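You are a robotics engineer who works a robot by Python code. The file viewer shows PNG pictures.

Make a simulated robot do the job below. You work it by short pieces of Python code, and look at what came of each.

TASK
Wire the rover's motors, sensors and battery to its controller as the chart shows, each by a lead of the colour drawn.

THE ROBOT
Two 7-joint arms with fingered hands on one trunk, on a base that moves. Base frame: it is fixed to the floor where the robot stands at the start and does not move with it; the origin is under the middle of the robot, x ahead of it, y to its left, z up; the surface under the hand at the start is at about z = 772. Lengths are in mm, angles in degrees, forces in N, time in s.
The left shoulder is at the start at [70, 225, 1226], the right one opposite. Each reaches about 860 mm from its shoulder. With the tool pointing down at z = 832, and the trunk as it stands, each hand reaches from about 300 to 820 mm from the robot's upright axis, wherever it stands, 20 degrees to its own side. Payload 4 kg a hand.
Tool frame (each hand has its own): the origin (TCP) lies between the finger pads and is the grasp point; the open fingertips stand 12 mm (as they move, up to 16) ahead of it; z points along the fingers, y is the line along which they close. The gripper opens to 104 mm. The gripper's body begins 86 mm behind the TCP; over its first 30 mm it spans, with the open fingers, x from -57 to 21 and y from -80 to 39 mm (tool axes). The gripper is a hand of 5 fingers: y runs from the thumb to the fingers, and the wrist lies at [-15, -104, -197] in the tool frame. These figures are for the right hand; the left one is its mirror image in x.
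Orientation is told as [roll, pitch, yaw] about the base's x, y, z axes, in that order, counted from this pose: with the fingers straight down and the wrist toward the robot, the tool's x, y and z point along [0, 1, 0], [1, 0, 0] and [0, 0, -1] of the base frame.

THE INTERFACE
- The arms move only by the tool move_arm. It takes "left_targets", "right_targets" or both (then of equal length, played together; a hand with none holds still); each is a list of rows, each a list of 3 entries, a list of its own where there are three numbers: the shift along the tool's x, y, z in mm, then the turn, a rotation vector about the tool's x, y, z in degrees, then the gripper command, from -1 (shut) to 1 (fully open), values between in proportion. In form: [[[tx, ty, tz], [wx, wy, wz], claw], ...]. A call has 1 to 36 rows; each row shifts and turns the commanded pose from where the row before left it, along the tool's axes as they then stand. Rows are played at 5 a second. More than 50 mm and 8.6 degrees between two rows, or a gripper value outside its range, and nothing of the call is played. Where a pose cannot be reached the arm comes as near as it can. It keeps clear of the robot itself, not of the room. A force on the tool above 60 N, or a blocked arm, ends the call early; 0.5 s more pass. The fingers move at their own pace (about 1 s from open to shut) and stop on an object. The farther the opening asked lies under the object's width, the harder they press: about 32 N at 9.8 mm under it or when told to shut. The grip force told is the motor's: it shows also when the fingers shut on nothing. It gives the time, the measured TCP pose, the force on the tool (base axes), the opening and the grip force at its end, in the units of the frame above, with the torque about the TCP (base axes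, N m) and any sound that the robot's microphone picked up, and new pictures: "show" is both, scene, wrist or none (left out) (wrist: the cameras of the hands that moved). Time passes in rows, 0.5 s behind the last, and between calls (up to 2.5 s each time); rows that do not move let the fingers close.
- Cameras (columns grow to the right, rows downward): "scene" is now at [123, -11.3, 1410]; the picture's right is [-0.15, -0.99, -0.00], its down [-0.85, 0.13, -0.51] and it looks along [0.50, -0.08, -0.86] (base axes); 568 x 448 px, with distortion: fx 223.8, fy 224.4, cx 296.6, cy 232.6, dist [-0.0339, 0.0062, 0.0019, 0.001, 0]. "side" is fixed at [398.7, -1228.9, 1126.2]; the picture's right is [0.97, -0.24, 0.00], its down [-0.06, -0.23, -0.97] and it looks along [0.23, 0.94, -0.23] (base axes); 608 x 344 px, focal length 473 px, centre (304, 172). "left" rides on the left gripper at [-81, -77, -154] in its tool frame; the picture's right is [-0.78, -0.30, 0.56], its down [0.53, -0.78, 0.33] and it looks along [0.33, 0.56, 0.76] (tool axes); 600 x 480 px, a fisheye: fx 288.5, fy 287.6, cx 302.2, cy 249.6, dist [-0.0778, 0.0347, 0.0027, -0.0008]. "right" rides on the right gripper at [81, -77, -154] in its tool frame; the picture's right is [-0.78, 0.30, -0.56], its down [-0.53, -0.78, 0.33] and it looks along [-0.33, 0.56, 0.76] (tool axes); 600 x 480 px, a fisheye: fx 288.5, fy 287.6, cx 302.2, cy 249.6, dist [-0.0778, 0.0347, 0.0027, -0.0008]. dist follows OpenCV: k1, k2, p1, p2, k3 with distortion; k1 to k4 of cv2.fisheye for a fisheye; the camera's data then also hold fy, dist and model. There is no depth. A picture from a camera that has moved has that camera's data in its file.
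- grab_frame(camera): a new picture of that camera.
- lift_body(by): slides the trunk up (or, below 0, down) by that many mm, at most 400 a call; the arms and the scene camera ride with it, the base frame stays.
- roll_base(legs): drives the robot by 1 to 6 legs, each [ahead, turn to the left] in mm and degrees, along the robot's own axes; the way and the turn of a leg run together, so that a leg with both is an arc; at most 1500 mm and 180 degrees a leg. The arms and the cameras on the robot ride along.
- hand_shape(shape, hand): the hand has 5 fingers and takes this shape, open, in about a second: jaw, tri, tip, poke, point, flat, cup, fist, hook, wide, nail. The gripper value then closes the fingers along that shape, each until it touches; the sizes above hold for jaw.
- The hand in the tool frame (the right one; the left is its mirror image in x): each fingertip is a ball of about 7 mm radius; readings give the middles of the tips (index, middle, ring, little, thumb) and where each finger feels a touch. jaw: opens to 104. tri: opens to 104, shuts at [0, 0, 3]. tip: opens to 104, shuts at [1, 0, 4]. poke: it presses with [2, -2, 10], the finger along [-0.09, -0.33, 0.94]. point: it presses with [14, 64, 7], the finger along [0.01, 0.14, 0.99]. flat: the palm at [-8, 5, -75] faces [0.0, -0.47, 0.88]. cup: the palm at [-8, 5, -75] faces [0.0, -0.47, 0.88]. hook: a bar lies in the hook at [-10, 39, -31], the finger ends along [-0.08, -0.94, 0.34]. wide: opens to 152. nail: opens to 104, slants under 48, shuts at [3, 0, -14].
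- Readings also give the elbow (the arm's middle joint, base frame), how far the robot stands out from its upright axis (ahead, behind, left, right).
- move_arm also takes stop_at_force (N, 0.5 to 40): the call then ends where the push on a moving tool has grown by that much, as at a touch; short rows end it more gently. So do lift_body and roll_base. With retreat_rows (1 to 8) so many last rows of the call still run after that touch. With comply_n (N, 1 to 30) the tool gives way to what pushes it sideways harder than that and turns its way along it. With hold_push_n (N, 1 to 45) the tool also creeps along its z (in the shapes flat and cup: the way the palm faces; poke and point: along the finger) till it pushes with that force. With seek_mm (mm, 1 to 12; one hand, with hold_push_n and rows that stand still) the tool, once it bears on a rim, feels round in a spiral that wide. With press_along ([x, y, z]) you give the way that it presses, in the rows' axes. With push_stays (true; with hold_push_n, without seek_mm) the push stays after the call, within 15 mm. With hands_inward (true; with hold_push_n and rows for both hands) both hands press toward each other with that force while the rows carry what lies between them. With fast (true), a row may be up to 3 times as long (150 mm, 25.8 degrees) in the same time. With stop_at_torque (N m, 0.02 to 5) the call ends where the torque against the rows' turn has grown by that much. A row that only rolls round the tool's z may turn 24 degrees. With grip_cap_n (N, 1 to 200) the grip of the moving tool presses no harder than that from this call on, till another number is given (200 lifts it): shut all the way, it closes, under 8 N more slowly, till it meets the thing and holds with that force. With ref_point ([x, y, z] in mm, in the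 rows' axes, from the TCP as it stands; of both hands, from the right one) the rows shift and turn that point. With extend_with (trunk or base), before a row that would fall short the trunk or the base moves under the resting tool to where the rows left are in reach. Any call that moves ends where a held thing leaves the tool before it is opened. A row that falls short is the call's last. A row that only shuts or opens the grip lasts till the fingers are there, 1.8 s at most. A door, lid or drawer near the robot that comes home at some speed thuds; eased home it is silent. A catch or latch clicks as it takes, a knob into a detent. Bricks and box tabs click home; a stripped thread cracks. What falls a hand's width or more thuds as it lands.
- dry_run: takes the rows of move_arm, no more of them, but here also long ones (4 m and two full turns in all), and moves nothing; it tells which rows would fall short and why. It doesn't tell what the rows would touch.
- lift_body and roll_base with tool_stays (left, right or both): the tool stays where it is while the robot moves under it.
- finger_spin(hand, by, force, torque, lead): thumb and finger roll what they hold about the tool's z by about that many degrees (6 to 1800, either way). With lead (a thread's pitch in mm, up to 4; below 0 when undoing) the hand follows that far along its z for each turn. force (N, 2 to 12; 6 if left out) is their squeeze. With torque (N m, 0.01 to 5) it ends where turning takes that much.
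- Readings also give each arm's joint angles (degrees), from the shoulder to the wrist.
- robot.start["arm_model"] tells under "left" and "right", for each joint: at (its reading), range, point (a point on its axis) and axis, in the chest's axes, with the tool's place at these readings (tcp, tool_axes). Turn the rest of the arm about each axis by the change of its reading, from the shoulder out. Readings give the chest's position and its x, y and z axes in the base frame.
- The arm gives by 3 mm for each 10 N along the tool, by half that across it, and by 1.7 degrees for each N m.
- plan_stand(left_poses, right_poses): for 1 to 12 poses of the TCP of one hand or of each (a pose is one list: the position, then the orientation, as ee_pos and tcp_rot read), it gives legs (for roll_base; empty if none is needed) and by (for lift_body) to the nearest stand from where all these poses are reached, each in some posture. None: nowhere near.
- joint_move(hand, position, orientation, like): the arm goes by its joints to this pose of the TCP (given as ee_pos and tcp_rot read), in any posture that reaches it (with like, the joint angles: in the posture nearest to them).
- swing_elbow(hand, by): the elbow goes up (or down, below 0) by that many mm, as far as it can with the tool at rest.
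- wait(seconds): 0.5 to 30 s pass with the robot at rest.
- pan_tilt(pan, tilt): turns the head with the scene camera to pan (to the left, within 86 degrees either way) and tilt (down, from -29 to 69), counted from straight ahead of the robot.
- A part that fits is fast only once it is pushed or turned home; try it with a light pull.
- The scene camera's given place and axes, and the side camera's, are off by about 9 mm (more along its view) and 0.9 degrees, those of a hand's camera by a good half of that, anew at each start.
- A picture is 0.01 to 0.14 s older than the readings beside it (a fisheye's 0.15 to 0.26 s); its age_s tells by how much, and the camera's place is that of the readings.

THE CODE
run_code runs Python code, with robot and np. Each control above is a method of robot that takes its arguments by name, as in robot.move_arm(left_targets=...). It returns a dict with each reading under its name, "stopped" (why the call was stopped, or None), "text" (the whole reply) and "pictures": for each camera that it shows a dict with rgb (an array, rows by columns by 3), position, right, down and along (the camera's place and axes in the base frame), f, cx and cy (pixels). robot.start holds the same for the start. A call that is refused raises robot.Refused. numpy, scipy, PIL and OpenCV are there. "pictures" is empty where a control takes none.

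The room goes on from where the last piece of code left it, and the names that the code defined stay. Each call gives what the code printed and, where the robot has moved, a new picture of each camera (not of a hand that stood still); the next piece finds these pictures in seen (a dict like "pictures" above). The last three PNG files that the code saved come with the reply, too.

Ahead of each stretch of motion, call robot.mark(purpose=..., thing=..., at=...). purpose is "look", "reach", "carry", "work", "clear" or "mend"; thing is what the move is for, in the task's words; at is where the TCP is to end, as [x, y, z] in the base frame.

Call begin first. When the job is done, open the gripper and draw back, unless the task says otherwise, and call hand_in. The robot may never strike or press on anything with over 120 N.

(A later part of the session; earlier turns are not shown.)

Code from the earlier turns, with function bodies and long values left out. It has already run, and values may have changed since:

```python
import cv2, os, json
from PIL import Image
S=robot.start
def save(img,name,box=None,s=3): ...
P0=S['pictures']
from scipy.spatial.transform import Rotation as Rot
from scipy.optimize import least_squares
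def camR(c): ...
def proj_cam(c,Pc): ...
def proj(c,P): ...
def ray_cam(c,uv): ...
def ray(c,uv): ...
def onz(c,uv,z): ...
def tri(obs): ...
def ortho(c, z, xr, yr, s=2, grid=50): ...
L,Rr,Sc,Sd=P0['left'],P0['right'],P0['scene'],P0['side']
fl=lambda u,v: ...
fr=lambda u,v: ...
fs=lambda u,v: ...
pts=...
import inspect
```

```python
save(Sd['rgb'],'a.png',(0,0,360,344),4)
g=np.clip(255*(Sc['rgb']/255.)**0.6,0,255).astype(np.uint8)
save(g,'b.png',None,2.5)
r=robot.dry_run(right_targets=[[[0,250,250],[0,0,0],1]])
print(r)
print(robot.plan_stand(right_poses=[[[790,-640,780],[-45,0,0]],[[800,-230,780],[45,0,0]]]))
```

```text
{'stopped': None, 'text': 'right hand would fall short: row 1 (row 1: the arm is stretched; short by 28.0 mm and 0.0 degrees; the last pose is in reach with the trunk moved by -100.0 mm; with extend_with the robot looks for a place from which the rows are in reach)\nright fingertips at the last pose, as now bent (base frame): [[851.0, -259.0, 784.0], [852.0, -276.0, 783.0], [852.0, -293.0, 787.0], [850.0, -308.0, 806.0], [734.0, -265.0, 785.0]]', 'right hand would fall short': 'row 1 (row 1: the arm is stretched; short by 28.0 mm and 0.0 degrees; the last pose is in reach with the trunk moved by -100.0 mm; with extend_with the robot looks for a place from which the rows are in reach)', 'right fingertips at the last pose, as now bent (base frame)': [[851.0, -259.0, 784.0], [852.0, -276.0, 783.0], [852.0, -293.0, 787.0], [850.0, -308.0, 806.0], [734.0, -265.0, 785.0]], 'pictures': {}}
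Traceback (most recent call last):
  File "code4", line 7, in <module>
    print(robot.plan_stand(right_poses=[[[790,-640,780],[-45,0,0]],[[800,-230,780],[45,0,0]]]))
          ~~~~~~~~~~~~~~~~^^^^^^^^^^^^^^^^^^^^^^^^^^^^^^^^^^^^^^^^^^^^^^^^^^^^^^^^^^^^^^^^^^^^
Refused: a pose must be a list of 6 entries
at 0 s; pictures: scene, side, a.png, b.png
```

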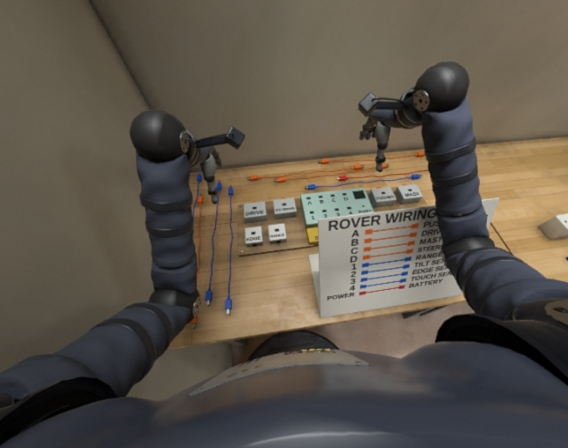

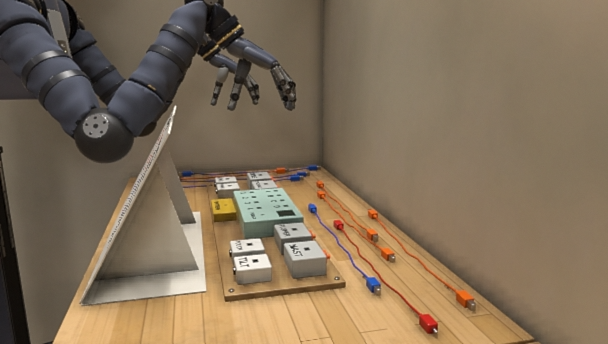

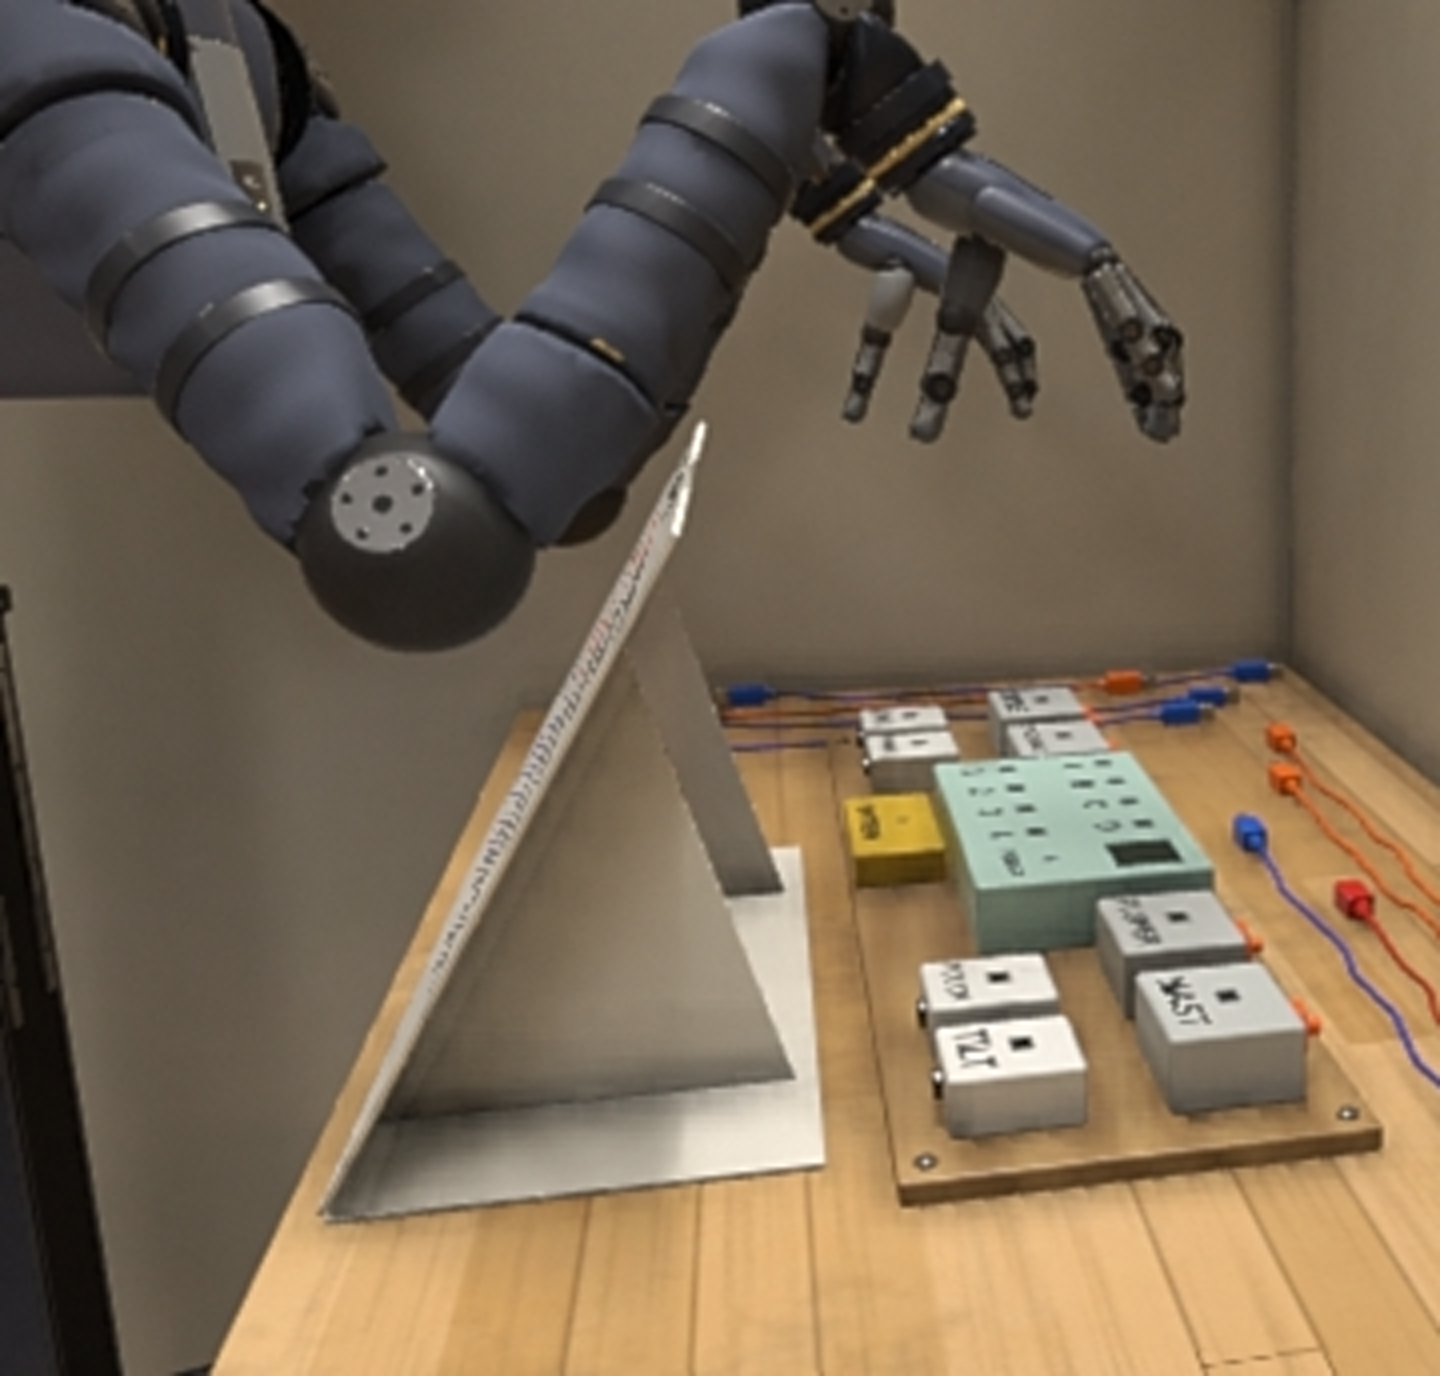

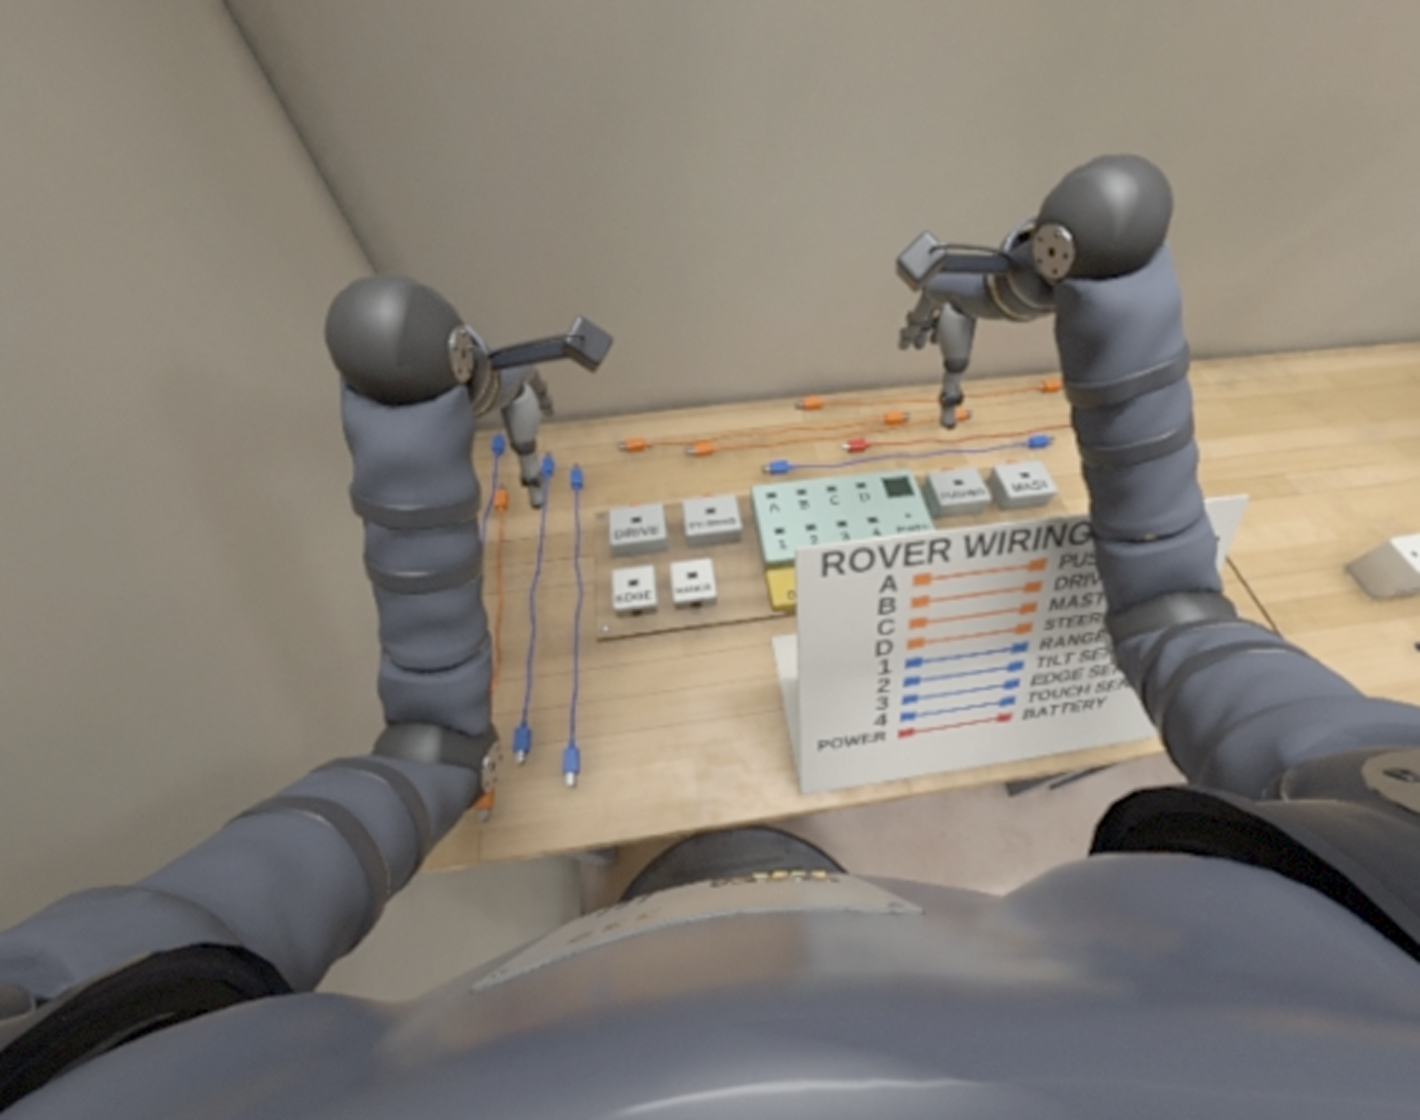

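```python
fd=lambda u,v:(160+(u+.5)/4-.5,150+(v+.5)/4-.5); fd2=lambda u,v:((u+.5)/4-.5,(v+.5)/4-.5); fs2=lambda u,v:((u+.5)/2.5-.5,(v+.5)/2.5-.5)
OBS=[]
for k,(a,b,c) in pts.items():
    OBS+=[(k,'left',fl(*a)),(k,'right',fr(*b))]
    if c: OBS.append((k,'scene',fs(*c)))
for k,p in {'A':(462,163),'B':(475,181),'C':(488,202),'D':(503,224),'1':(366,170),'2':(375,188),'3':(385,209),'4':(396,232),'POW':(409,259),'PUSH':(539,317),'MAST':(588,397),'TOUCH':(358,377),'TILT':(381,443),'STEER':(423,136),'DRIVE':(402,100),'RANGE':(279,143),'EDGE':(270,115),'BAT':(262,220),'sc1':(286,561)}.items(): OBS.append((k,'side',fd(*p)))
for k,p in {'POW':(693,894),'PUSH':(875,881),'TOUCH':(868,1059),'TILT':(974,1092),'sc1':(977,1166),'corner':(213,55)}.items(): OBS.append((k,'right',fr(*p)))
for k,p in {'POW':(773,305),'PUSH':(853,251),'MAST':(959,240),'sc3':(289,486),'chTL':(595,354),'chTR':(1317,272),'chFL':(556,498)}.items(): OBS.append((k,'scene',fs(*p)))
for k,p in {'sc3':(561,1010),'chFL':(979,838)}.items(): OBS.append((k,'left',fl(*p)))
OBS+=[('chTL','side',fd2(702,420)),('chTR','side',fd2(682,468)),('chFL','side',fd2(799,847)),('chFL','right',fr(205,907)),('chFR','right',fr(911,1211)),('chFR','side',fd2(823,1163)),('corner','side',fd2(1283,665))]
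names=sorted({o[0] for o in OBS}); cams=['left','right','scene','side']
def adj(c,p):
    d=dict(c); R=camR(c)@Rot.from_rotvec(np.radians(p[3:6])).as_matrix()
    d['position']=np.array(c['position'])+camR(c)@p[:3]; d['right'],d['down'],d['along']=R.T; return d
X0=np.array([tri([(P0[c],uv) for k,c,uv in OBS if k==n])[0] for n in names])
def res(x):
    cs={c:adj(P0[c],x[6*i:6*i+6]) for i,c in enumerate(cams)}; X=x[24:].reshape(-1,3); r=[]
    for k,c,uv in OBS: r+=list((proj(cs[c],X[names.index(k)])[0]-uv)/(0.4 if k[:2] not in('ch','co') else 1.2))
    for i,c in enumerate(cams):
        s=0.55 if i<2 else 1; r+=list(x[6*i:6*i+3]/(6*s))+list(x[6*i+3:6*i+6]/(0.6*s))
    for grp in (['A','B','C','D','1','2','3','4','POW'],['DRIVE','STEER','PUSH','MAST'],['EDGE','RANGE','TOUCH','TILT']):
        z=np.array([X[names.index(k),2] for k in grp]); r+=list((z-z.mean())/0.1)
    return np.array(r)
sol=least_squares(res,np.r_[np.zeros(24),X0.ravel()],loss='soft_l1')
print(sol.x[:24].reshape(4,6), np.sqrt(np.mean(sol.fun**2)))
XW={n:x for n,x in zip(names,sol.x[24:].reshape(-1,3))}
for n in names: print(n,XW[n])
C0={c:adj(P0[c],sol.x[6*i:6*i+6]) for i,c in enumerate(cams)}
CAL={c:sol.x[6*i:6*i+6].copy() for i,c in enumerate(cams)}
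# wall corner line
def hl(c,uv):
    d=ray(c,uv); return np.array(c['position'])[:2], d[:2]/np.linalg.norm(d[:2])
ls=[hl(C0['side'],fd2(1295,100)),hl(C0['side'],fd2(1290,550)),hl(C0['scene'],fs2(245,40)),hl(C0['scene'],fs2(350,222)),hl(C0['right'],fr(213,20)),hl(C0['left'],(30,120)),hl(C0['left'],(170,185))]
A=sum(np.eye(2)-np.outer(d,d) for p,d in ls); b=sum((np.eye(2)-np.outer(d,d))@p for p,d in ls); w=np.linalg.solve(A,b); print('wall corner',w,[round(float((w-p)[0]*d[1]-(w-p)[1]*d[0]),1) for p,d in ls])
def ony(c,uv,y):
    d=ray(c,uv); p=np.array(c['position']); return p+d*(y-p[1])/d[1]
for y in (-100,0,100): print('column',ony(C0['side'],fd2(8,590),y),ony(C0['side'],fd2(122,1370),y),'torso bottom',ony(C0['side'],fd2(160,397),y))
print('table front',onz(C0['side'],fd2(215,1370),772),onz(C0['side'],fd2(523,712),772),'chart foot',onz(C0['side'],fd2(322,1218),772))
print(robot.plan_stand(right_poses=[[790,-640,780,-45,0,0],[800,-230,780,45,0,0]])['text'])
```

```text
[[ 2.34  0.83  4.03 -0.15  0.13 -0.24]
 [-0.13 -0.6  -2.18  0.02  0.08  0.31]
 [ 1.7  -2.62  0.29 -0.19  0.21 -0.12]
 [-0.52 -6.86 -2.17 -0.03 -0.09 -0.05]] 0.442536651393397
1 [ 536.62 -127.87  816.12]
2 [ 536.39 -169.41  816.13]
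3 [ 536.36 -211.23  816.13]
4 [ 536.19 -252.85  816.12]
A [ 596.37 -127.95  816.13]
B [ 596.24 -169.64  816.13]
BAT [ 470.81 -157.56  798.33]
C [ 595.98 -211.21  816.13]
D [ 595.72 -252.87  816.12]
DRIVE [586.17  55.53 812.08]
EDGE [494.59  65.79 804.33]
MAST [ 584.53 -489.83  812.07]
POW [ 536.11 -301.29  816.13]
PUSH [ 585.06 -390.37  812.08]
RANGE [494.52  -8.88 804.33]
STEER [585.61 -43.67 812.08]
TILT [ 493.38 -499.27  804.33]
TOUCH [ 493.41 -425.24  804.33]
chFL [411.01 -96.69 766.71]
chFR [ 409.43 -512.54  766.69]
chTL [ 371.81  -98.21 1028.42]
chTR [ 371.02 -497.17 1046.81]
corner [834.87 311.79 766.89]
sc1 [ 448.72 -541.5   777.38]
sc3 [449.84 108.54 776.47]
wall corner [843.69 320.98] [-0.3, 0.3, 4.9, 2.3, 2.5, 5.2, -14.7]
column [   4.38 -100.    945.24] [   1.67 -100.    471.79] torso bottom [  90.9  -100.   1046.68]
column [-30.48  -0.   928.58] [-33.44   0.   413.21] torso bottom [  63.69    0.   1039.01]
column [-65.34 100.   911.92] [-68.54 100.   354.62] torso bottom [  36.49  100.   1031.33]
table front [ 211.02 -619.65  772.  ] [214.7  274.07 772.  ] chart foot [ 224.54 -522.26  772.  ]
legs: [[0.0, -33.7], [270.4, 0.0], [0.0, 33.7]]
by: 0.0
at 0 s; pictures: scene, side
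```

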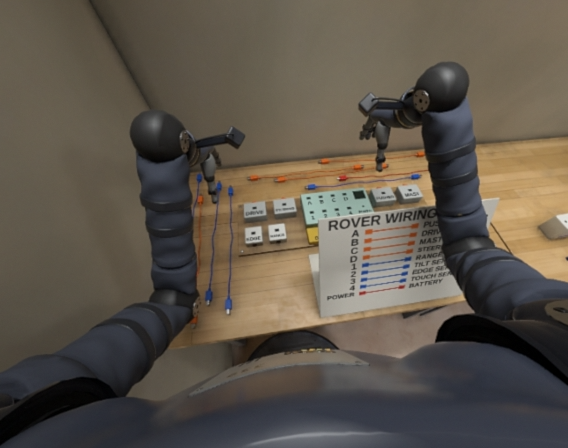

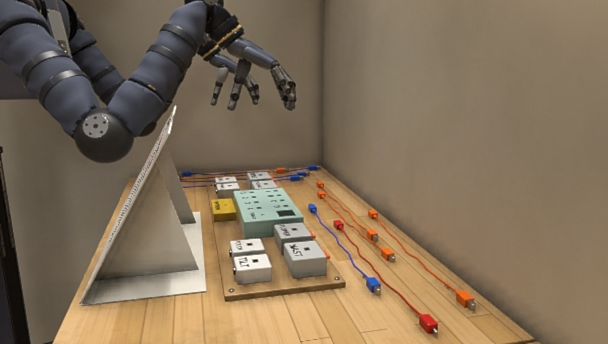

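```python
import time
for z in (0,50,200,300,400): print(z,'base front',onz(C0['scene'],fs2(740,828),z),onz(C0['scene'],fs2(625,895),z),onz(C0['scene'],fs2(845,872),z),'bar',onz(C0['scene'],fs2(1008,790),z),onz(C0['scene'],fs2(1090,772),z),'left',onz(C0['scene'],fs2(612,858),z))
print(tri([(C0['scene'],fs(1317,272)),(C0['side'],fd2(680,533))]))
g=np.clip(255*(Sc['rgb']/255.)**0.5,0,255).astype(np.uint8)
save(g,'a.png',(150,280,470,390),5)
g=np.clip(255*(Sd['rgb']/255.)**0.5,0,255).astype(np.uint8)
save(g,'b.png',(0,60,120,344),4)
```

```text
0 base front [284.05 -38.18   0.  ] [185.38 234.97   0.  ] [ 156.84 -258.67    0.  ] bar [ 267.64 -692.68    0.  ] [ 275.36 -911.81    0.  ] left [264.37 260.38   0.  ]
50 base front [278.42 -37.3   50.  ] [183.24 226.17  50.  ] [ 155.72 -249.98   50.  ] bar [ 262.59 -668.61   50.  ] [ 270.04 -879.97   50.  ] left [259.43 250.68  50.  ]
200 base front [261.52 -34.66 200.  ] [176.84 199.77 200.  ] [ 152.35 -223.9   200.  ] bar [ 247.44 -596.4   200.  ] [ 254.07 -784.46  200.  ] left [244.63 221.58 200.  ]
300 base front [250.26 -32.9  300.  ] [172.57 182.17 300.  ] [ 150.1  -206.51  300.  ] bar [ 237.34 -548.25  300.  ] [ 243.42 -720.79  300.  ] left [234.76 202.19 300.  ]
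400 base front [239.   -31.14 400.  ] [168.3  164.58 400.  ] [ 147.85 -189.13  400.  ] bar [ 227.24 -500.11  400.  ] [ 232.77 -657.12  400.  ] left [224.9  182.79 400.  ]
(array([ 370.44, -515.68, 1025.77]), [np.float64(0.2860748407190229), np.float64(0.2860748407188623)])
at 0 s; pictures: a.png, b.png
```

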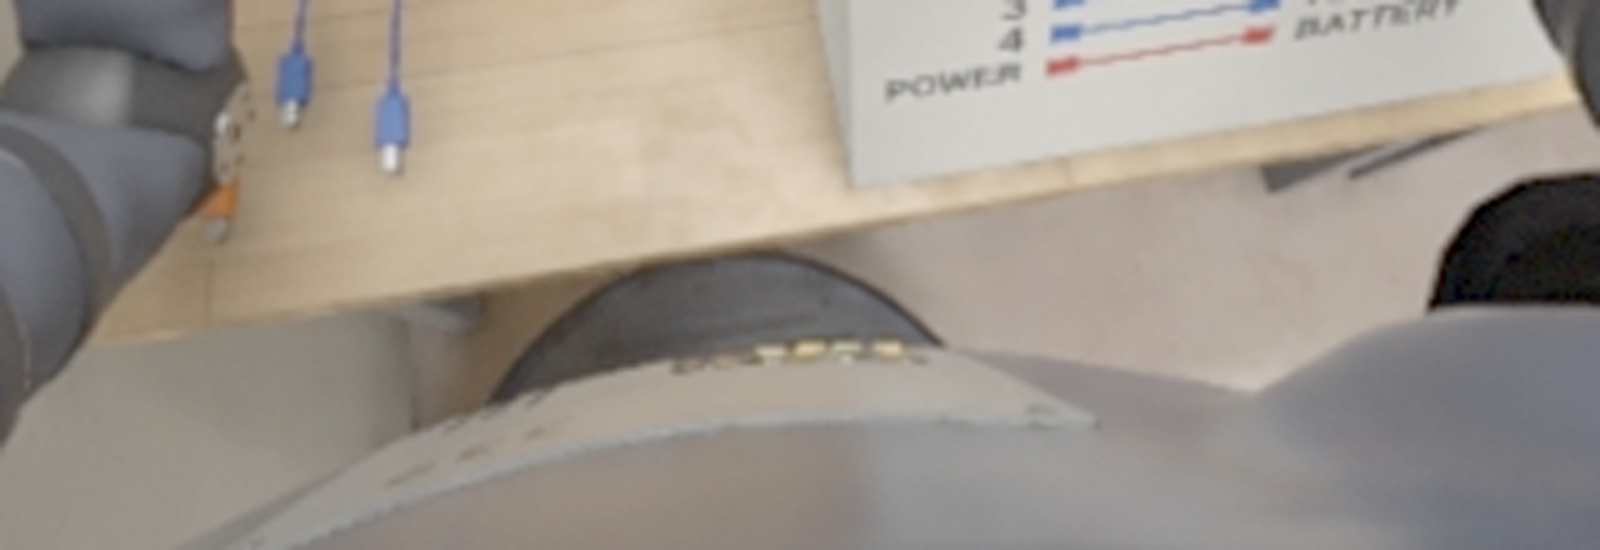

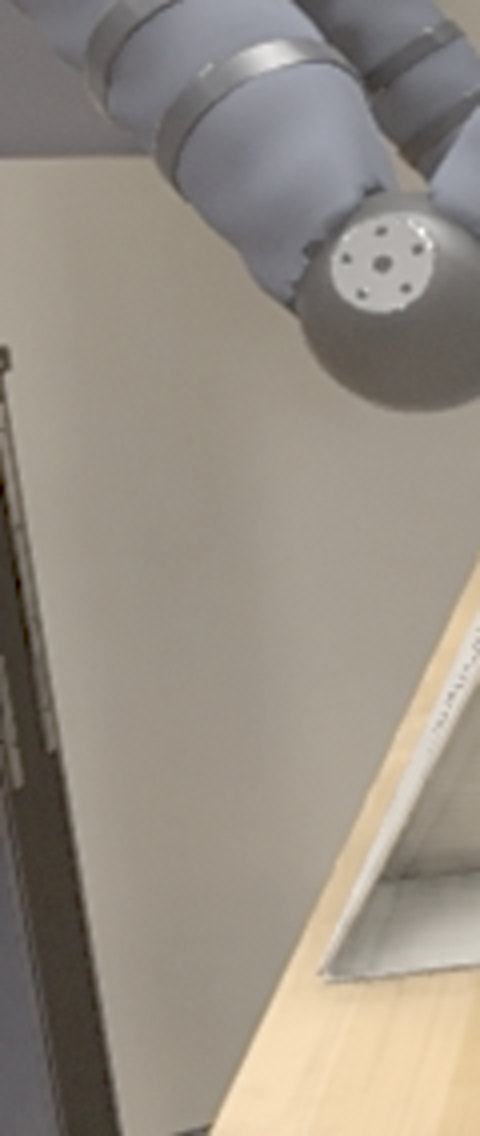

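```python
AM=S['arm_model']
R00=np.array([[0,1,0],[1,0,0],[0,0,-1.]]).T
def rpy2R(rpy): return Rot.from_euler('xyz',rpy,degrees=True).as_matrix()@R00
def R2rpy(R): return Rot.from_matrix(R@R00.T).as_euler('xyz',degrees=True)
def rod(a,t):
    K=np.array([[0,-a[2],a[1]],[a[2],0,-a[0]],[-a[1],a[0],0]]); return np.eye(3)+np.sin(t)*K+(1-np.cos(t))*K@K
ARM={}
for h in ('left','right'):
    m=AM[h]; ax=np.array(m['axis'],float); ax/=np.linalg.norm(ax,axis=1)[:,None]
    ARM[h]=dict(at=np.array(m['at']),rng=np.array(m['range']),pt=np.array(m['point']),ax=ax,tcp=np.array(m['tcp']),R=np.array(m['tool_axes']).T)
def fk(h,q):
    m=ARM[h]; R=np.eye(3); t=np.zeros(3); P=[];A=[]
    dq=np.radians(np.array(q)-m['at'])
    for i in range(7):
        P.append(R@m['pt'][i]+t); A.append(R@m['ax'][i])
        Ri=rod(m['ax'][i],dq[i]); t=t+R@(m['pt'][i]-Ri@m['pt'][i]); R=R@Ri
    return R@m['tcp']+t,R@m['R'],np.array(P),np.array(A)
def swivel(h,P):
    s,e,w=P[1],P[3],P[5]; u=(w-s)/np.linalg.norm(w-s)
    ref=np.array([-0.7,0,-0.7]); dn=ref-u*(ref@u); dn/=np.linalg.norm(dn); o=np.cross(dn,u)*(1 if h=='right' else -1)
    return np.degrees(np.arctan2((e-s)@o,(e-s)@dn))
def rv(R): return cv2.Rodrigues(R)[0].ravel()
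def ik(h,p,R,q0,sw=None,it=60):
    q=np.array(q0,float); rng=ARM[h]['rng']
    for k in range(it):
        pp,RR,P,A=fk(h,q); e=np.r_[(p-pp)/200,rv(R@RR.T)]
        J=np.r_[np.cross(A,pp-P).T/200,A.T]
        if sw is not None:
            s0=swivel(h,P); row=np.zeros(7)
            for i in range(4):
                P2=P.copy(); P2[i+1:]+=1e-4*np.cross(A[i],P[i+1:]-P[i]); row[i]=np.radians(swivel(h,P2)-s0)/1e-4
            e=np.r_[e,0.5*np.radians((sw-s0+180)%360-180)]; J=np.r_[J,0.5*row[None]]
        if np.abs(e).max()<1e-3: return q,True
        d=J.T@np.linalg.solve(J@J.T+2e-3*np.eye(len(e)),e); d=np.degrees(d); d*=min(1,25/np.abs(d).max())
        q=np.clip(q+d,rng[:,0]+1,rng[:,1]-1)
    return q,False
def chestT(st):
    x,y,hd,z=st; return Rot.from_euler('z',hd,degrees=True).as_matrix(),np.array([x,y,z],float)
def chart_dist(P):
    P=np.atleast_2d(P); a=np.array([222,767.]); b=np.array([371.5,1028.]); d=b-a
    Q=P[:,[0,2]]; t=np.clip((Q-a)@d/(d@d),0,1); e=np.linalg.norm(Q-a-t[:,None]*d,axis=1)
    dy=np.maximum(0,np.maximum(P[:,1]+96,-516-P[:,1])); D=np.hypot(e,dy)
    a=np.array([402,767.]); b=np.array([345,975.]); d=b-a; t=np.clip((Q-a)@d/(d@d),0,1); e=np.linalg.norm(Q-a-t[:,None]*d,axis=1)
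    for y in(-183,-426): D=np.minimum(D,np.hypot(e,P[:,1]-y))
    return D-3
def spheres(h,q,st):
    Rc,tc=chestT(st); p,R,P,A=fk(h,q); p=Rc@p+tc; R=Rc@R; P=P@Rc.T+tc; sx=1 if h=='right' else -1
    C=[];r=[]
    for t in np.linspace(0.2,1,12): C.append(P[1]+(P[3]-P[1])*t); r.append(62-8*t)
    for t in np.linspace(0,1,16): C.append(P[3]+(P[5]-P[3])*t); r.append(52-10*t)
    for c,rr in [((-15,-71,-153),42),((-15,-55,-132),40),((-15,-20,-105),30),((-40,0,-95),18),((5,0,-95),18),((-42,25,-80),15),((5,28,-78),15),((88,-85,-166),24),((50,-80,-160),12),((5,-50,-70),20)]:
        C.append(p+R@(np.array(c)*[sx,1,1])); r.append(rr)
    return np.array(C),np.array(r),P
def clear(h,q,st):
    C,r,P=spheres(h,q,st)
    return (chart_dist(C)-r).min(),min((321-C[:,1]-r).min(),(843-C[:,0]-r).min())
def seeds(h):
    s=[]
    for j5 in (0,-90,90):
        for j7 in (0,-100,100):
            s.append([30,40,0,70,j5,-50,j7])
    s+=[[30,40,0,70,j5,50,j7] for j5 in(0,-90,90) for j7 in (0,-100,100)]
    return s
def sols(h,pos,R,st,sws=(0,20,40,60,80,100,120),first=False):
    Rc,tc=chestT(st); p=Rc.T@(np.array(pos,float)-tc); Rl=Rc.T@R; out=[]; q=None
    w=p+Rl@np.array([-15 if h=='right' else 15,-104,-197])
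    if np.linalg.norm(w-ARM[h]['pt'][1])>636: return out
    for sw in sws:
        ok=False
        for s in ([q] if q is not None else [])+seeds(h)[:(3 if q is not None else 9)]:
            qq,ok=ik(h,p,Rl,s,sw,40)
            if ok: break
        if ok: q=qq; out.append((sw,q,*clear(h,q,st)))
    return out
for h in ('left','right'):
    q=S[h+'_joint angles']; p,R,P,A=fk(h,q); print(h,p,swivel(h,P),clear(h,q,(1.7,0,0,1226)))
SOCK={k:v.copy() for k,v in XW.items()}
def insR(h,yaw=0,t=45,nat=True):
    s=(1 if h=='right' else -1)*(1 if nat else -1)
    return rpy2R([s*t,0,yaw])
print(insR('right')[:,2])
def show(h,name,pos,R,st):
    o=sols(h,pos,R,st); print(h[0],name,' '.join('%d:%d/%d'%(a,c,w) for a,q,c,w in o), o[len(o)//2][1].round() if o else '')
t0=time.time()
st=(190,-200,0,1400)
for n in ['A','C','1','2','3','4','BAT','EDGE','RANGE','DRIVE','STEER']: show('left',n,SOCK[n]+[0,0,15],insR('left'),st)
for n in ['D','4','POW','PUSH','MAST','TOUCH','TILT']: show('right',n,SOCK[n]+[0,0,15],insR('right'),st)
print(time.time()-t0)
```

```text
left [ 527.28  124.4  -215.31] 19.946629102309185 (np.float64(184.73619505528006), np.float64(37.84881997404708))
right [ 543.03 -264.74 -188.57] 21.34169593815446 (np.float64(22.529537384582035), np.float64(255.25662708049276))
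[ 0.    0.71 -0.71]
l A 0:69/203 20:98/174 40:115/113 60:116/68 80:115/44 [ -6.  25. -33.  85.  61. -17.  10.]
l C 0:8/204 20:36/204 40:58/154 60:73/113 80:84/93 100:90/97 [  9.  26. -60.  83. -12. -13.  97.]
l 1 0:58/235 20:58/168 40:58/103 60:58/55 80:58/30 [-15.  27. -31.  92.  57. -14.  11.]
l 2 0:37/238 20:54/183 40:54/121 60:54/75 80:54/52 100:54/55 [ -1.  33. -56.  92. -25. -12. 107.]
l 3 0:2/241 20:20/200 40:33/141 60:41/99 80:45/79 100:48/85 [  2.  29. -61.  90. -30. -16. 112.]
l 4 0:-30/244 20:-11/220 40:5/164 60:17/126 80:26/109 100:31/117 [  4.  24. -65.  88. -32. -20. 115.]
l BAT 0:2/237 20:2/176 40:2/113 60:2/67 80:2/44 [-22.  25. -36.  93.  43.  -6.  20.]
l EDGE 0:195/63 20:195/63 40:195/55 60:195/6 80:195/-26 100:195/-39 120:195/-30 [-23.  47. -25.  83. 148. -23. -67.]
l RANGE 0:122/137 20:122/136 40:122/71 60:122/19 80:122/-13 100:122/-22 120:122/-7 [-19.  44. -34.  89. 149. -12. -69.]
l DRIVE 0:186/73 20:217/73 40:217/53 60:217/10 80:217/-16 100:217/-22 120:217/-8 [ -5.  47. -36.  76. 139. -22. -52.]
l STEER 0:128/172 20:142/142 40:142/81 60:142/34 80:142/8 100:142/4 120:142/24 [ -2.  41. -44.  84. 116.  -9. -30.]
r D 0:-43/204 20:-48/204 40:-40/204 60:-27/204 80:7/204 [ -5.  23. -35.  85.  54. -16.  17.]
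r 4 0:-44/263 20:-40/263 40:-44/263 60:-42/263 80:-30/263 [-14.  25. -34.  92.  47. -13.  21.]
r POW 0:-44/263 20:-43/263 40:-39/263 60:-46/263 80:-29/263 [-17.  28. -28.  92.  71. -15.  -2.]
r PUSH 0:-39/214 20:-25/214 40:-1/214 60:19/214 80:37/214 100:52/214 120:63/214 [ -3.  43. -41.  82. 128. -13. -42.]
r MAST 0:11/215 20:42/215 40:66/215 60:85/215 80:100/215 100:105/215 120:105/215 [ -5.  48. -33.  72. 143. -27. -56.]
r TOUCH 0:-8/306 20:5/306 40:18/306 60:19/306 80:19/306 100:19/306 120:19/306 [-21.  46. -30.  87. 148. -17. -68.]
r TILT 0:33/306 20:33/306 40:33/306 60:33/306 80:33/306 100:33/306 120:33/306 [-23.  48. -22.  79. 148. -29. -67.]
5.639297008514404
at 0 s; pictures: none, as the robot has not moved
```

```python
def pickR(h,phi,th=45,camdown=True):
    f=np.radians(phi); t=np.radians(th)
    z=np.array([np.cos(f)*np.sin(t),np.sin(f)*np.sin(t),-np.cos(t)]); c=np.array([-np.cos(f)*np.cos(t),-np.sin(f)*np.cos(t),-np.sin(t)])
    x=c*(1 if h=='right' else -1)*(1 if camdown else -1); return np.array([x,np.cross(z,x),z]).T
TH=40
tasks=[]
for n in ['A','C','D','1','2','3','4','EDGE','RANGE','DRIVE']: tasks.append(('left',n,SOCK[n]+[0,0,15],insR('left',0,90-TH)))
tasks.append(('left','BAT',SOCK['BAT']+[0,0,15],insR('left',-30,90-TH)))
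tasks.append(('left','POW',SOCK['POW']+[0,0,15],insR('left',-45,90-TH)))
tasks.append(('right','POW',SOCK['POW']+[0,0,15],insR('right',60,90-TH)))
for n in ['PUSH','MAST','TOUCH','TILT']: tasks.append(('right',n,SOCK[n]+[0,0,15],insR('right',0,90-TH)))
for n,p in {'O1l':(755,55),'O2l':(730,-48),'O3l':(802,-232),'Rl':(703,-280),'B0l':(678,-155)}.items(): tasks.append(('left',n,np.r_[p,778],pickR('left',90,TH)))
for n,p in {'O1r':(755,-355),'O3r':(788,-635),'Rr':(703,-690),'B0r':(672,-560)}.items(): tasks.append(('right',n,np.r_[p,778],pickR('right',-90,TH)))
for n,p in {'L1n':(290,155),'L3n':(265,252),'L4n':(383,290)}.items(): tasks.append(('left',n,np.r_[p,778],pickR('left',180,TH)))
for st in [(200,-260,0,1270),(200,-260,0,1330),(200,-310,0,1320)]:
    print(st)
    for t in tasks: show(*t,st)
```

```text
40:39/214 60:60/214 80:73/214 100:81/214 120:86/214 [ -9.  50. -35. 111.  52. -14.  43.]
r MAST 0:29/215 20:75/215 40:106/215 60:111/215 80:111/215 100:111/215 [-19.  56. -19. 105. 110. -19. -13.]
r TOUCH 0:3/306 20:22/306 40:22/306 60:22/306 80:22/306 100:22/306 120:22/306 [-35.  52. -19. 117.  85.  -9.   2.]
r TILT 0:45/306 20:45/306 40:45/306 60:45/306 80:45/306 100:45/306 [-43.  53.  -5. 111. 124. -19. -35.]
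l O1l 0:-9/45 20:48/45 40:88/45 60:120/45 80:144/45 100:162/45 120:173/45 [ 27.  31. -54.  83. -13. -75.  39.]
l O2l 0:-51/70 20:0/70 40:46/70 60:79/70 80:108/70 100:132/70 120:150/70 [ 26.  20. -58.  84. -19. -86.  41.]
l O3l 40:25/-1 60:39/-1 80:57/-1 100:75/-1 120:92/-1 [ 48. -14. -78.  33.  -5. -78.  54.]
l Rl 40:-41/97 60:-9/97 80:22/97 100:56/97 120:85/97 [ 40. -12. -82.  53.  -9. -96.  59.]
l B0l 0:-47/122 20:-49/122 40:-4/122 60:25/122 80:58/122 100:90/122 120:117/122 [ 24.   8. -64.  83. -26. -97.  45.]
r O1r 20:-53/45 40:-37/45 60:-4/45 80:34/45 100:72/45 120:105/45 [ 43.   5. -79.  65.  -6. -90.  54.]
r O3r 0:-56/12 20:-22/12 40:20/12 60:59/12 80:94/12 100:122/12 120:143/12 [ 31.  35. -53.  75.  -9. -66.  37.]
r Rr 0:-32/97 20:30/97 40:73/97 60:101/97 80:126/97 100:145/97 120:159/97 [ 14.  47. -44.  92. -11. -65.  39.]
r B0r 0:-51/128 20:-42/128 40:11/128 60:49/128 80:78/128 100:106/128 120:130/128 [ 15.  35. -53.  99. -19. -83.  42.]
l L1n 0:78/123 80:119/9 100:118/0 120:119/22 [  32.   69. -102.  117.   49.  -99.  145.]
l L3n 0:143/26 20:181/26 40:199/26 60:204/26 80:204/-2 100:204/-20 [ -46.   53.   -1.  111.   16. -105.  101.]
l L4n 0:128/-11 20:163/-11 40:185/-11 60:197/-11 80:204/-11 100:208/-12 [ -17.   58.  -17.   96.   24. -107.   94.]
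(200, -260, 0, 1330)
l A 0:57/203 20:96/197 40:119/127 60:119/74 80:119/44 100:119/41 120:119/65 [ -4.  46. -41.  98.  78.  -9.  14.]
l C 0:0/204 20:37/204 40:65/159 60:83/108 80:94/82 [ -9.  27. -31. 100.  48. -21.  28.]
l D 0:-28/204 20:8/204 40:39/180 60:60/131 80:74/106 100:83/109 [  5.  34. -56.  99.   2. -16.  88.]
l 1 0:64/246 20:64/198 40:64/124 60:64/67 80:64/34 100:64/29 120:64/52 [-16.  47. -36. 105.  75.  -6.  12.]
l 2 0:33/263 20:56/210 40:56/136 60:56/81 80:56/50 [-22.  31. -24. 106.  62. -19.  13.]
l 3 0:1/263 20:24/223 40:41/151 60:52/97 80:56/70 100:56/71 [ -7.  41. -50. 106.  -6. -12.  93.]
l 4 0:-29/263 20:-7/238 40:13/168 60:27/118 80:36/94 100:42/99 [ -3.  37. -56. 105. -17. -17. 102.]
l EDGE 0:180/52 20:210/52 40:210/52 60:210/42 80:210/6 100:210/-9 120:210/-5 [-35.  52.  -7.  88. 145. -35. -57.]
l RANGE 0:138/127 20:138/127 40:138/107 60:138/50 80:138/11 100:138/-3 120:138/6 [-34.  51. -15.  97. 141. -23. -54.]
l DRIVE 0:152/62 20:193/62 40:221/62 60:231/36 80:231/8 100:231/0 120:231/12 [-15.  55. -21.  82. 141. -32. -47.]
l BAT 0:57/245 20:57/199 40:57/129 60:57/76 80:57/45 100:57/41 120:57/64 [ -9.  45. -40.  98. 105. -32. -31.]
l POW 0:-39/211 20:11/211 40:54/211 60:87/168 80:113/146 100:129/147 120:129/172 [ 18.  27. -58.  86.  91. -42. -15.]
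r POW 0:-48/177 20:-34/177 40:14/178 60:58/177 80:99/177 100:133/177 [ 22.  31. -55.  78. 102. -61. -33.]
r PUSH 0:-33/214 20:2/214 40:32/214 60:53/214 80:67/214 100:76/214 120:83/214 [ -6.  46. -40.  99.  79.  -9.  12.]
r MAST 0:31/215 20:71/215 40:100/215 60:111/215 80:111/215 100:111/215 120:111/215 [-13.  51. -28.  93. 129. -19. -35.]
r TOUCH 0:5/306 20:22/306 40:22/306 60:22/306 80:22/306 100:22/306 120:22/306 [-27.  48. -28. 104. 129.  -9. -45.]
r TILT 0:45/306 20:45/306 40:45/306 60:45/306 80:45/306 100:45/306 120:45/306 [-33.  50. -16.  98. 140. -21. -54.]
l O1l 0:-7/45 20:46/45 40:91/45 60:130/45 80:161/45 100:184/45 120:199/45 [ 26.  26. -56.  70. -18. -67.  45.]
l O2l 0:-46/70 20:-9/70 40:36/70 60:77/70 80:113/70 100:142/70 120:164/70 [ 26.  16. -60.  71. -22. -78.  47.]
l O3l  
l Rl 60:27/97 80:50/97 100:74/97 120:95/97 [  44.  -20. -101.   33.    8.  -83.   70.]
l B0l 0:-49/122 20:-51/122 40:-24/122 60:17/122 80:60/122 100:98/122 120:130/122 [ 23.   5. -66.  70. -28. -88.  51.]
r O1r 0:-33/45 20:-25/45 40:-1/45 60:28/45 80:63/45 100:97/45 120:127/45 [ 33.  -3. -63.  49. -25. -78.  51.]
r O3r 0:-42/12 20:-17/12 40:29/12 60:73/12 80:112/12 100:143/12 120:167/12 [ 30.  29. -55.  61. -14. -58.  43.]
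r Rr 0:-30/97 20:20/97 40:63/97 60:98/97 80:127/97 100:149/97 120:164/97 [ 15.  41. -48.  79. -16. -58.  45.]
r B0r 0:-51/128 20:-45/128 40:-7/128 60:30/128 80:67/128 100:99/128 120:125/128 [ 15.  31. -55.  87. -23. -75.  48.]
l L1n 0:80/123 20:103/123 40:116/122 60:119/64 80:119/29 100:119/20 120:119/41 [ -23.   48.  -32.  105.   16. -111.  115.]
l L3n 0:147/26 20:180/26 40:198/26 60:204/26 80:204/11 100:204/-5 120:204/3 [-36.  50. -13.  99.  14. -99. 103.]
l L4n 0:139/-11 20:183/-11 40:214/-11 60:233/-11 80:244/-11 100:250/-11 120:250/-11 [ -10.   53.  -27.   84.   21. -100.   95.]
(200, -310, 0, 1320)
l A 0:39/203 20:82/203 40:111/159 60:119/106 80:119/75 100:119/70 120:119/91 [ -9.  50. -33.  98. 106. -14. -12.]
l C 0:-14/204 20:24/204 40:54/186 60:75/133 80:87/103 120:99/128 [ -2.  44. -44. 102.  45. -11.  47.]
l D 0:-39/204 20:-4/204 40:27/203 60:51/151 80:67/123 [-10.  28. -30. 102.  49. -23.  28.]
l 1 0:50/246 20:64/233 40:64/160 60:64/102 80:64/67 100:64/58 120:64/77 [-22.  51. -27. 104. 111. -11. -21.]
l 2 0:21/263 20:48/245 40:55/170 60:56/112 80:56/78 100:56/71 120:56/94 [-18.  48. -34. 107.  77.  -7.  11.]
l 3 0:-10/263 20:15/257 40:34/181 60:47/124 80:54/92 [-24.  32. -22. 108.  62. -21.  13.]
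l 4 0:-39/263 20:-15/263 40:5/195 60:21/140 80:32/111 100:38/112 [ -8.  42. -48. 108.  -1. -13.  88.]
l EDGE 0:155/52 20:189/52 40:210/52 60:210/52 80:210/52 100:210/36 120:210/38 [-36.  54.  -2.  82. 146. -43. -57.]
l RANGE 0:128/127 20:138/127 40:138/127 60:138/92 80:138/55 100:138/38 120:138/44 [-37.  52.  -7.  93. 142. -31. -54.]
l DRIVE 0:124/62 20:164/62 40:193/62 60:212/62 100:229/44 120:230/54 [-15.  57. -18.  76. 144. -40. -49.]
l BAT 0:43/245 20:57/232 40:57/163 60:57/109 80:57/77 100:57/70 120:57/89 [-14.  49. -32.  98. 112. -38. -38.]
l POW 0:-45/211 20:-4/211 40:40/211 60:74/184 80:103/160 100:126/160 120:129/186 [ 16.  33. -54.  89.  95. -45. -19.]
r POW 0:-45/177 20:-11/177 40:38/178 60:79/177 80:115/177 100:145/177 [ 23.  26. -57.  79.  98. -59. -27.]
r PUSH 0:-19/214 20:17/214 40:46/214 60:66/214 80:78/214 [-13.  30. -27. 102.  57. -22.  20.]
r MAST 0:48/215 20:87/215 40:111/215 60:111/215 80:110/215 100:111/215 120:111/215 [-11.  50. -33.  99. 107. -13. -14.]
r TOUCH 0:14/306 20:22/306 40:21/306 60:22/306 80:22/306 100:22/306 120:22/306 [-23.  47. -36. 108.  41.  -3.  42.]
r TILT 0:45/306 20:45/306 40:45/306 60:45/306 80:45/306 100:45/306 120:45/306 [-31.  49. -22. 105. 129. -12. -44.]
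l O1l 0:-31/45 20:23/45 40:68/45 60:107/45 80:140/45 100:165/45 120:183/45 [ 25.  32. -54.  73. -15. -64.  43.]
l O2l 0:-47/70 20:-28/70 40:22/70 60:64/70 80:103/70 100:136/70 120:162/70 [ 24.  23. -58.  77. -20. -76.  45.]
l O3l 20:41/-1 40:51/-1 60:65/-1 80:82/-1 100:99/-1 120:115/-1 [ 46. -11. -79.  28.  -7. -70.  57.]
l Rl 20:-54/97 40:-29/97 60:3/97 80:41/97 100:78/97 120:111/97 [ 37.  -6. -83.  53. -10. -89.  62.]
l B0l 0:-47/122 20:-51/122 40:-34/122 60:10/122 80:54/122 100:96/122 120:133/122 [ 22.  13. -64.  78. -26. -87.  49.]
r O1r 20:-6/45 40:11/45 60:35/45 80:62/45 100:89/45 120:114/45 [ 42.  -9. -81.  41.  -8. -80.  59.]
r O3r 0:-45/12 20:3/12 40:50/12 60:91/12 80:126/12 100:153/12 120:173/12 [ 31.  25. -56.  64. -15. -64.  43.]
r Rr 0:-10/97 20:43/97 40:87/97 60:120/97 80:145/97 100:164/97 120:176/97 [ 16.  38. -50.  83. -17. -66.  44.]
r B0r 0:-49/128 20:-31/128 40:14/128 60:50/128 80:82/128 100:110/128 120:131/128 [ 17.  26. -58.  87. -24. -81.  47.]
l L1n 0:66/123 20:94/123 40:111/123 60:117/102 80:119/64 100:119/52 120:119/68 [ -29.   50.  -22.  104.   16. -107.  108.]
l L3n 0:129/26 20:167/26 40:190/26 60:200/26 80:204/26 100:204/26 120:204/26 [-40.  52.  -5.  96.  15. -94.  96.]
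l L4n 0:113/-11 20:155/-11 40:185/-11 60:206/-11 80:219/-11 100:226/-11 120:227/-11 [-11.  56. -22.  79.  22. -95.  90.]
at 0 s; pictures: none, as the robot has not moved
```

```python
LOG=[]; ST=dict(S)
def upd(r,tag=''):
    global ST
    ST={**ST,**{k:v for k,v in r.items() if k not in('pictures',)}}; LOG.append((tag,r)); return r
robot.mark(purpose='reach',thing='leads',at=[543,-265,1197])
r=upd(robot.lift_body(by=160)); print(r['text'])
r=upd(robot.hand_shape(shape='tip',hand='left')); 
r=upd(robot.hand_shape(shape='tip',hand='right')); print(r['text'])
```

```text
t: 2.5
left_ee_pos: [529.0, 124.3, 1170.1]
left_tcp_rot: [0.0, 0.1, 0.1]
left_ft_force: [0.5, -0.4, 0.1]
left_torque: [0.04, 0.03, 0.0]
left_finger_gap: 103.6
left_finger_force: 0.1
left_shape: jaw
left_fingertips: [[-5.8, 57.2, 2.8], [11.1, 58.6, 3.7], [29.2, 60.5, -0.4], [43.4, 58.0, -19.0], [0.3, -59.3, 2.5]]
left_joint angles: [31.8, -1.3, -15.6, 118.1, -2.8, -113.5, 14.3]
left_elbow: [258.0, 212.2, 1112.4]
right_ee_pos: [544.0, -265.6, 1196.0]
right_tcp_rot: [0.0, 0.1, 0.0]
right_ft_force: [0.1, 0.7, 0.4]
right_torque: [-0.02, 0.0, -0.03]
right_finger_gap: 103.6
right_finger_force: 0.0
right_shape: jaw
right_fingertips: [[5.7, 58.7, 2.8], [-11.0, 59.5, 3.5], [-27.6, 59.4, 0.2], [-43.1, 57.6, -19.4], [0.0, -59.6, 2.2]]
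right_joint angles: [36.7, 29.6, -10.7, 116.0, 30.5, -107.2, 22.3]
right_elbow: [257.6, -384.3, 1162.7]
trunk travel left (down, up): [-881.0, 59.0]
robot x, y, heading: [-2.3, -3.6, 0.3]
stands out: [620.0, 270.0, 308.0, 459.0]
chest position: [0.5, 0.8, 1383.1]
chest axes: [[1.0, 0.0, -0.0006], [0.0, 1.0, 0.0002], [0.0006, -0.0002, 1.0]]
head pan, tilt: [-8.7, 59.6]
t: 4.3
left_ee_pos: [526.7, 124.2, 1171.4]
left_tcp_rot: [0.0, 0.0, 0.1]
left_ft_force: [-0.1, -1.0, 0.7]
left_torque: [-0.01, 0.01, -0.01]
left_finger_gap: 103.9
left_finger_force: 0.1
left_shape: tip
left_fingertips: [[-1.3, 58.1, 2.0], [8.2, -4.0, -47.5], [24.6, -6.8, -56.0], [35.8, -7.9, -61.0], [-1.0, -60.1, 0.9]]
left_joint angles: [31.9, -1.3, -15.6, 118.1, -2.8, -113.5, 14.3]
left_elbow: [262.5, 212.8, 1112.9]
right_ee_pos: [542.6, -265.3, 1197.1]
right_tcp_rot: [0.0, 0.0, 0.0]
right_ft_force: [0.3, 0.8, -0.1]
right_torque: [0.0, 0.01, 0.0]
right_finger_gap: 103.9
right_finger_force: 0.1
right_shape: tip
right_fingertips: [[0.9, 58.2, 3.4], [-9.4, -2.5, -43.1], [-25.1, -7.4, -49.8], [-37.5, -9.2, -55.8], [0.0, -59.6, 2.2]]
right_joint angles: [36.8, 29.6, -10.7, 116.1, 30.5, -107.3, 22.3]
right_elbow: [259.6, -385.7, 1162.6]
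trunk travel left (down, up): [-881.0, 59.0]
robot x, y, heading: [-2.3, -3.6, 0.3]
stands out: [611.0, 270.0, 308.0, 458.0]
chest position: [1.0, 1.1, 1383.0]
chest axes: [[1.0, 0.0, -0.0002], [0.0, 1.0, 0.0001], [0.0002, -0.0001, 1.0]]
head pan, tilt: [-8.7, 59.6]
at 4 s; pictures: scene, right, left, side
```

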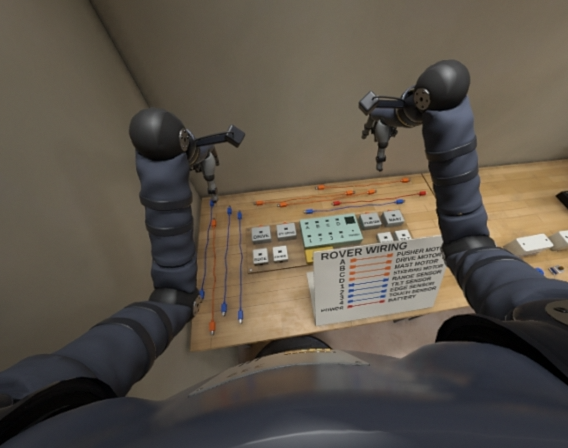

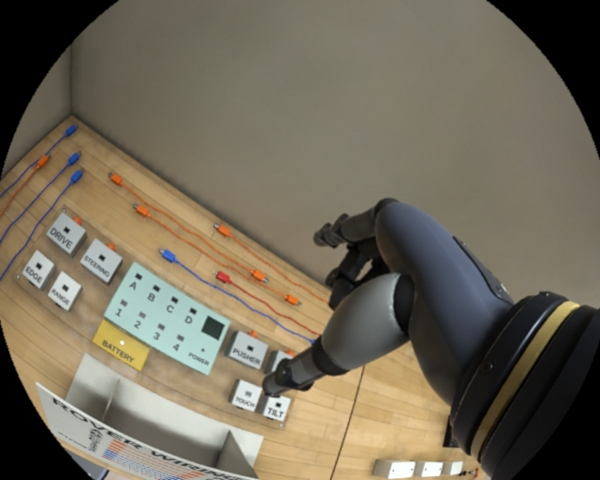

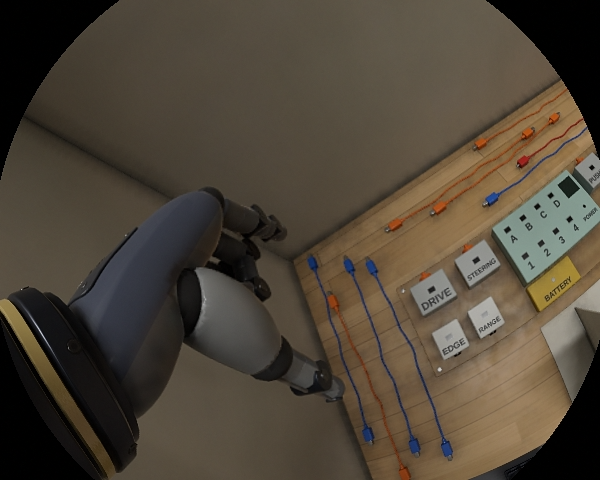

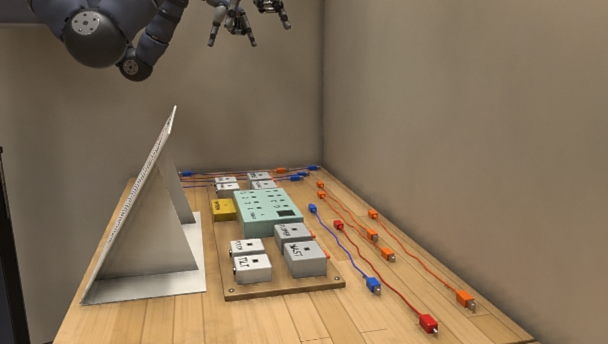

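```python
P1={k:dict(v) for k,v in seen.items()}
save(P1['scene']['rgb'],'a.png',(300,230,460,330),8)
save(P1['side']['rgb'],'b.png',(180,0,320,60),10)
save(P1['right']['rgb'],'c.png',(250,180,450,420),4)
```

```text
at 4 s; pictures: a.png, b.png, c.png
```

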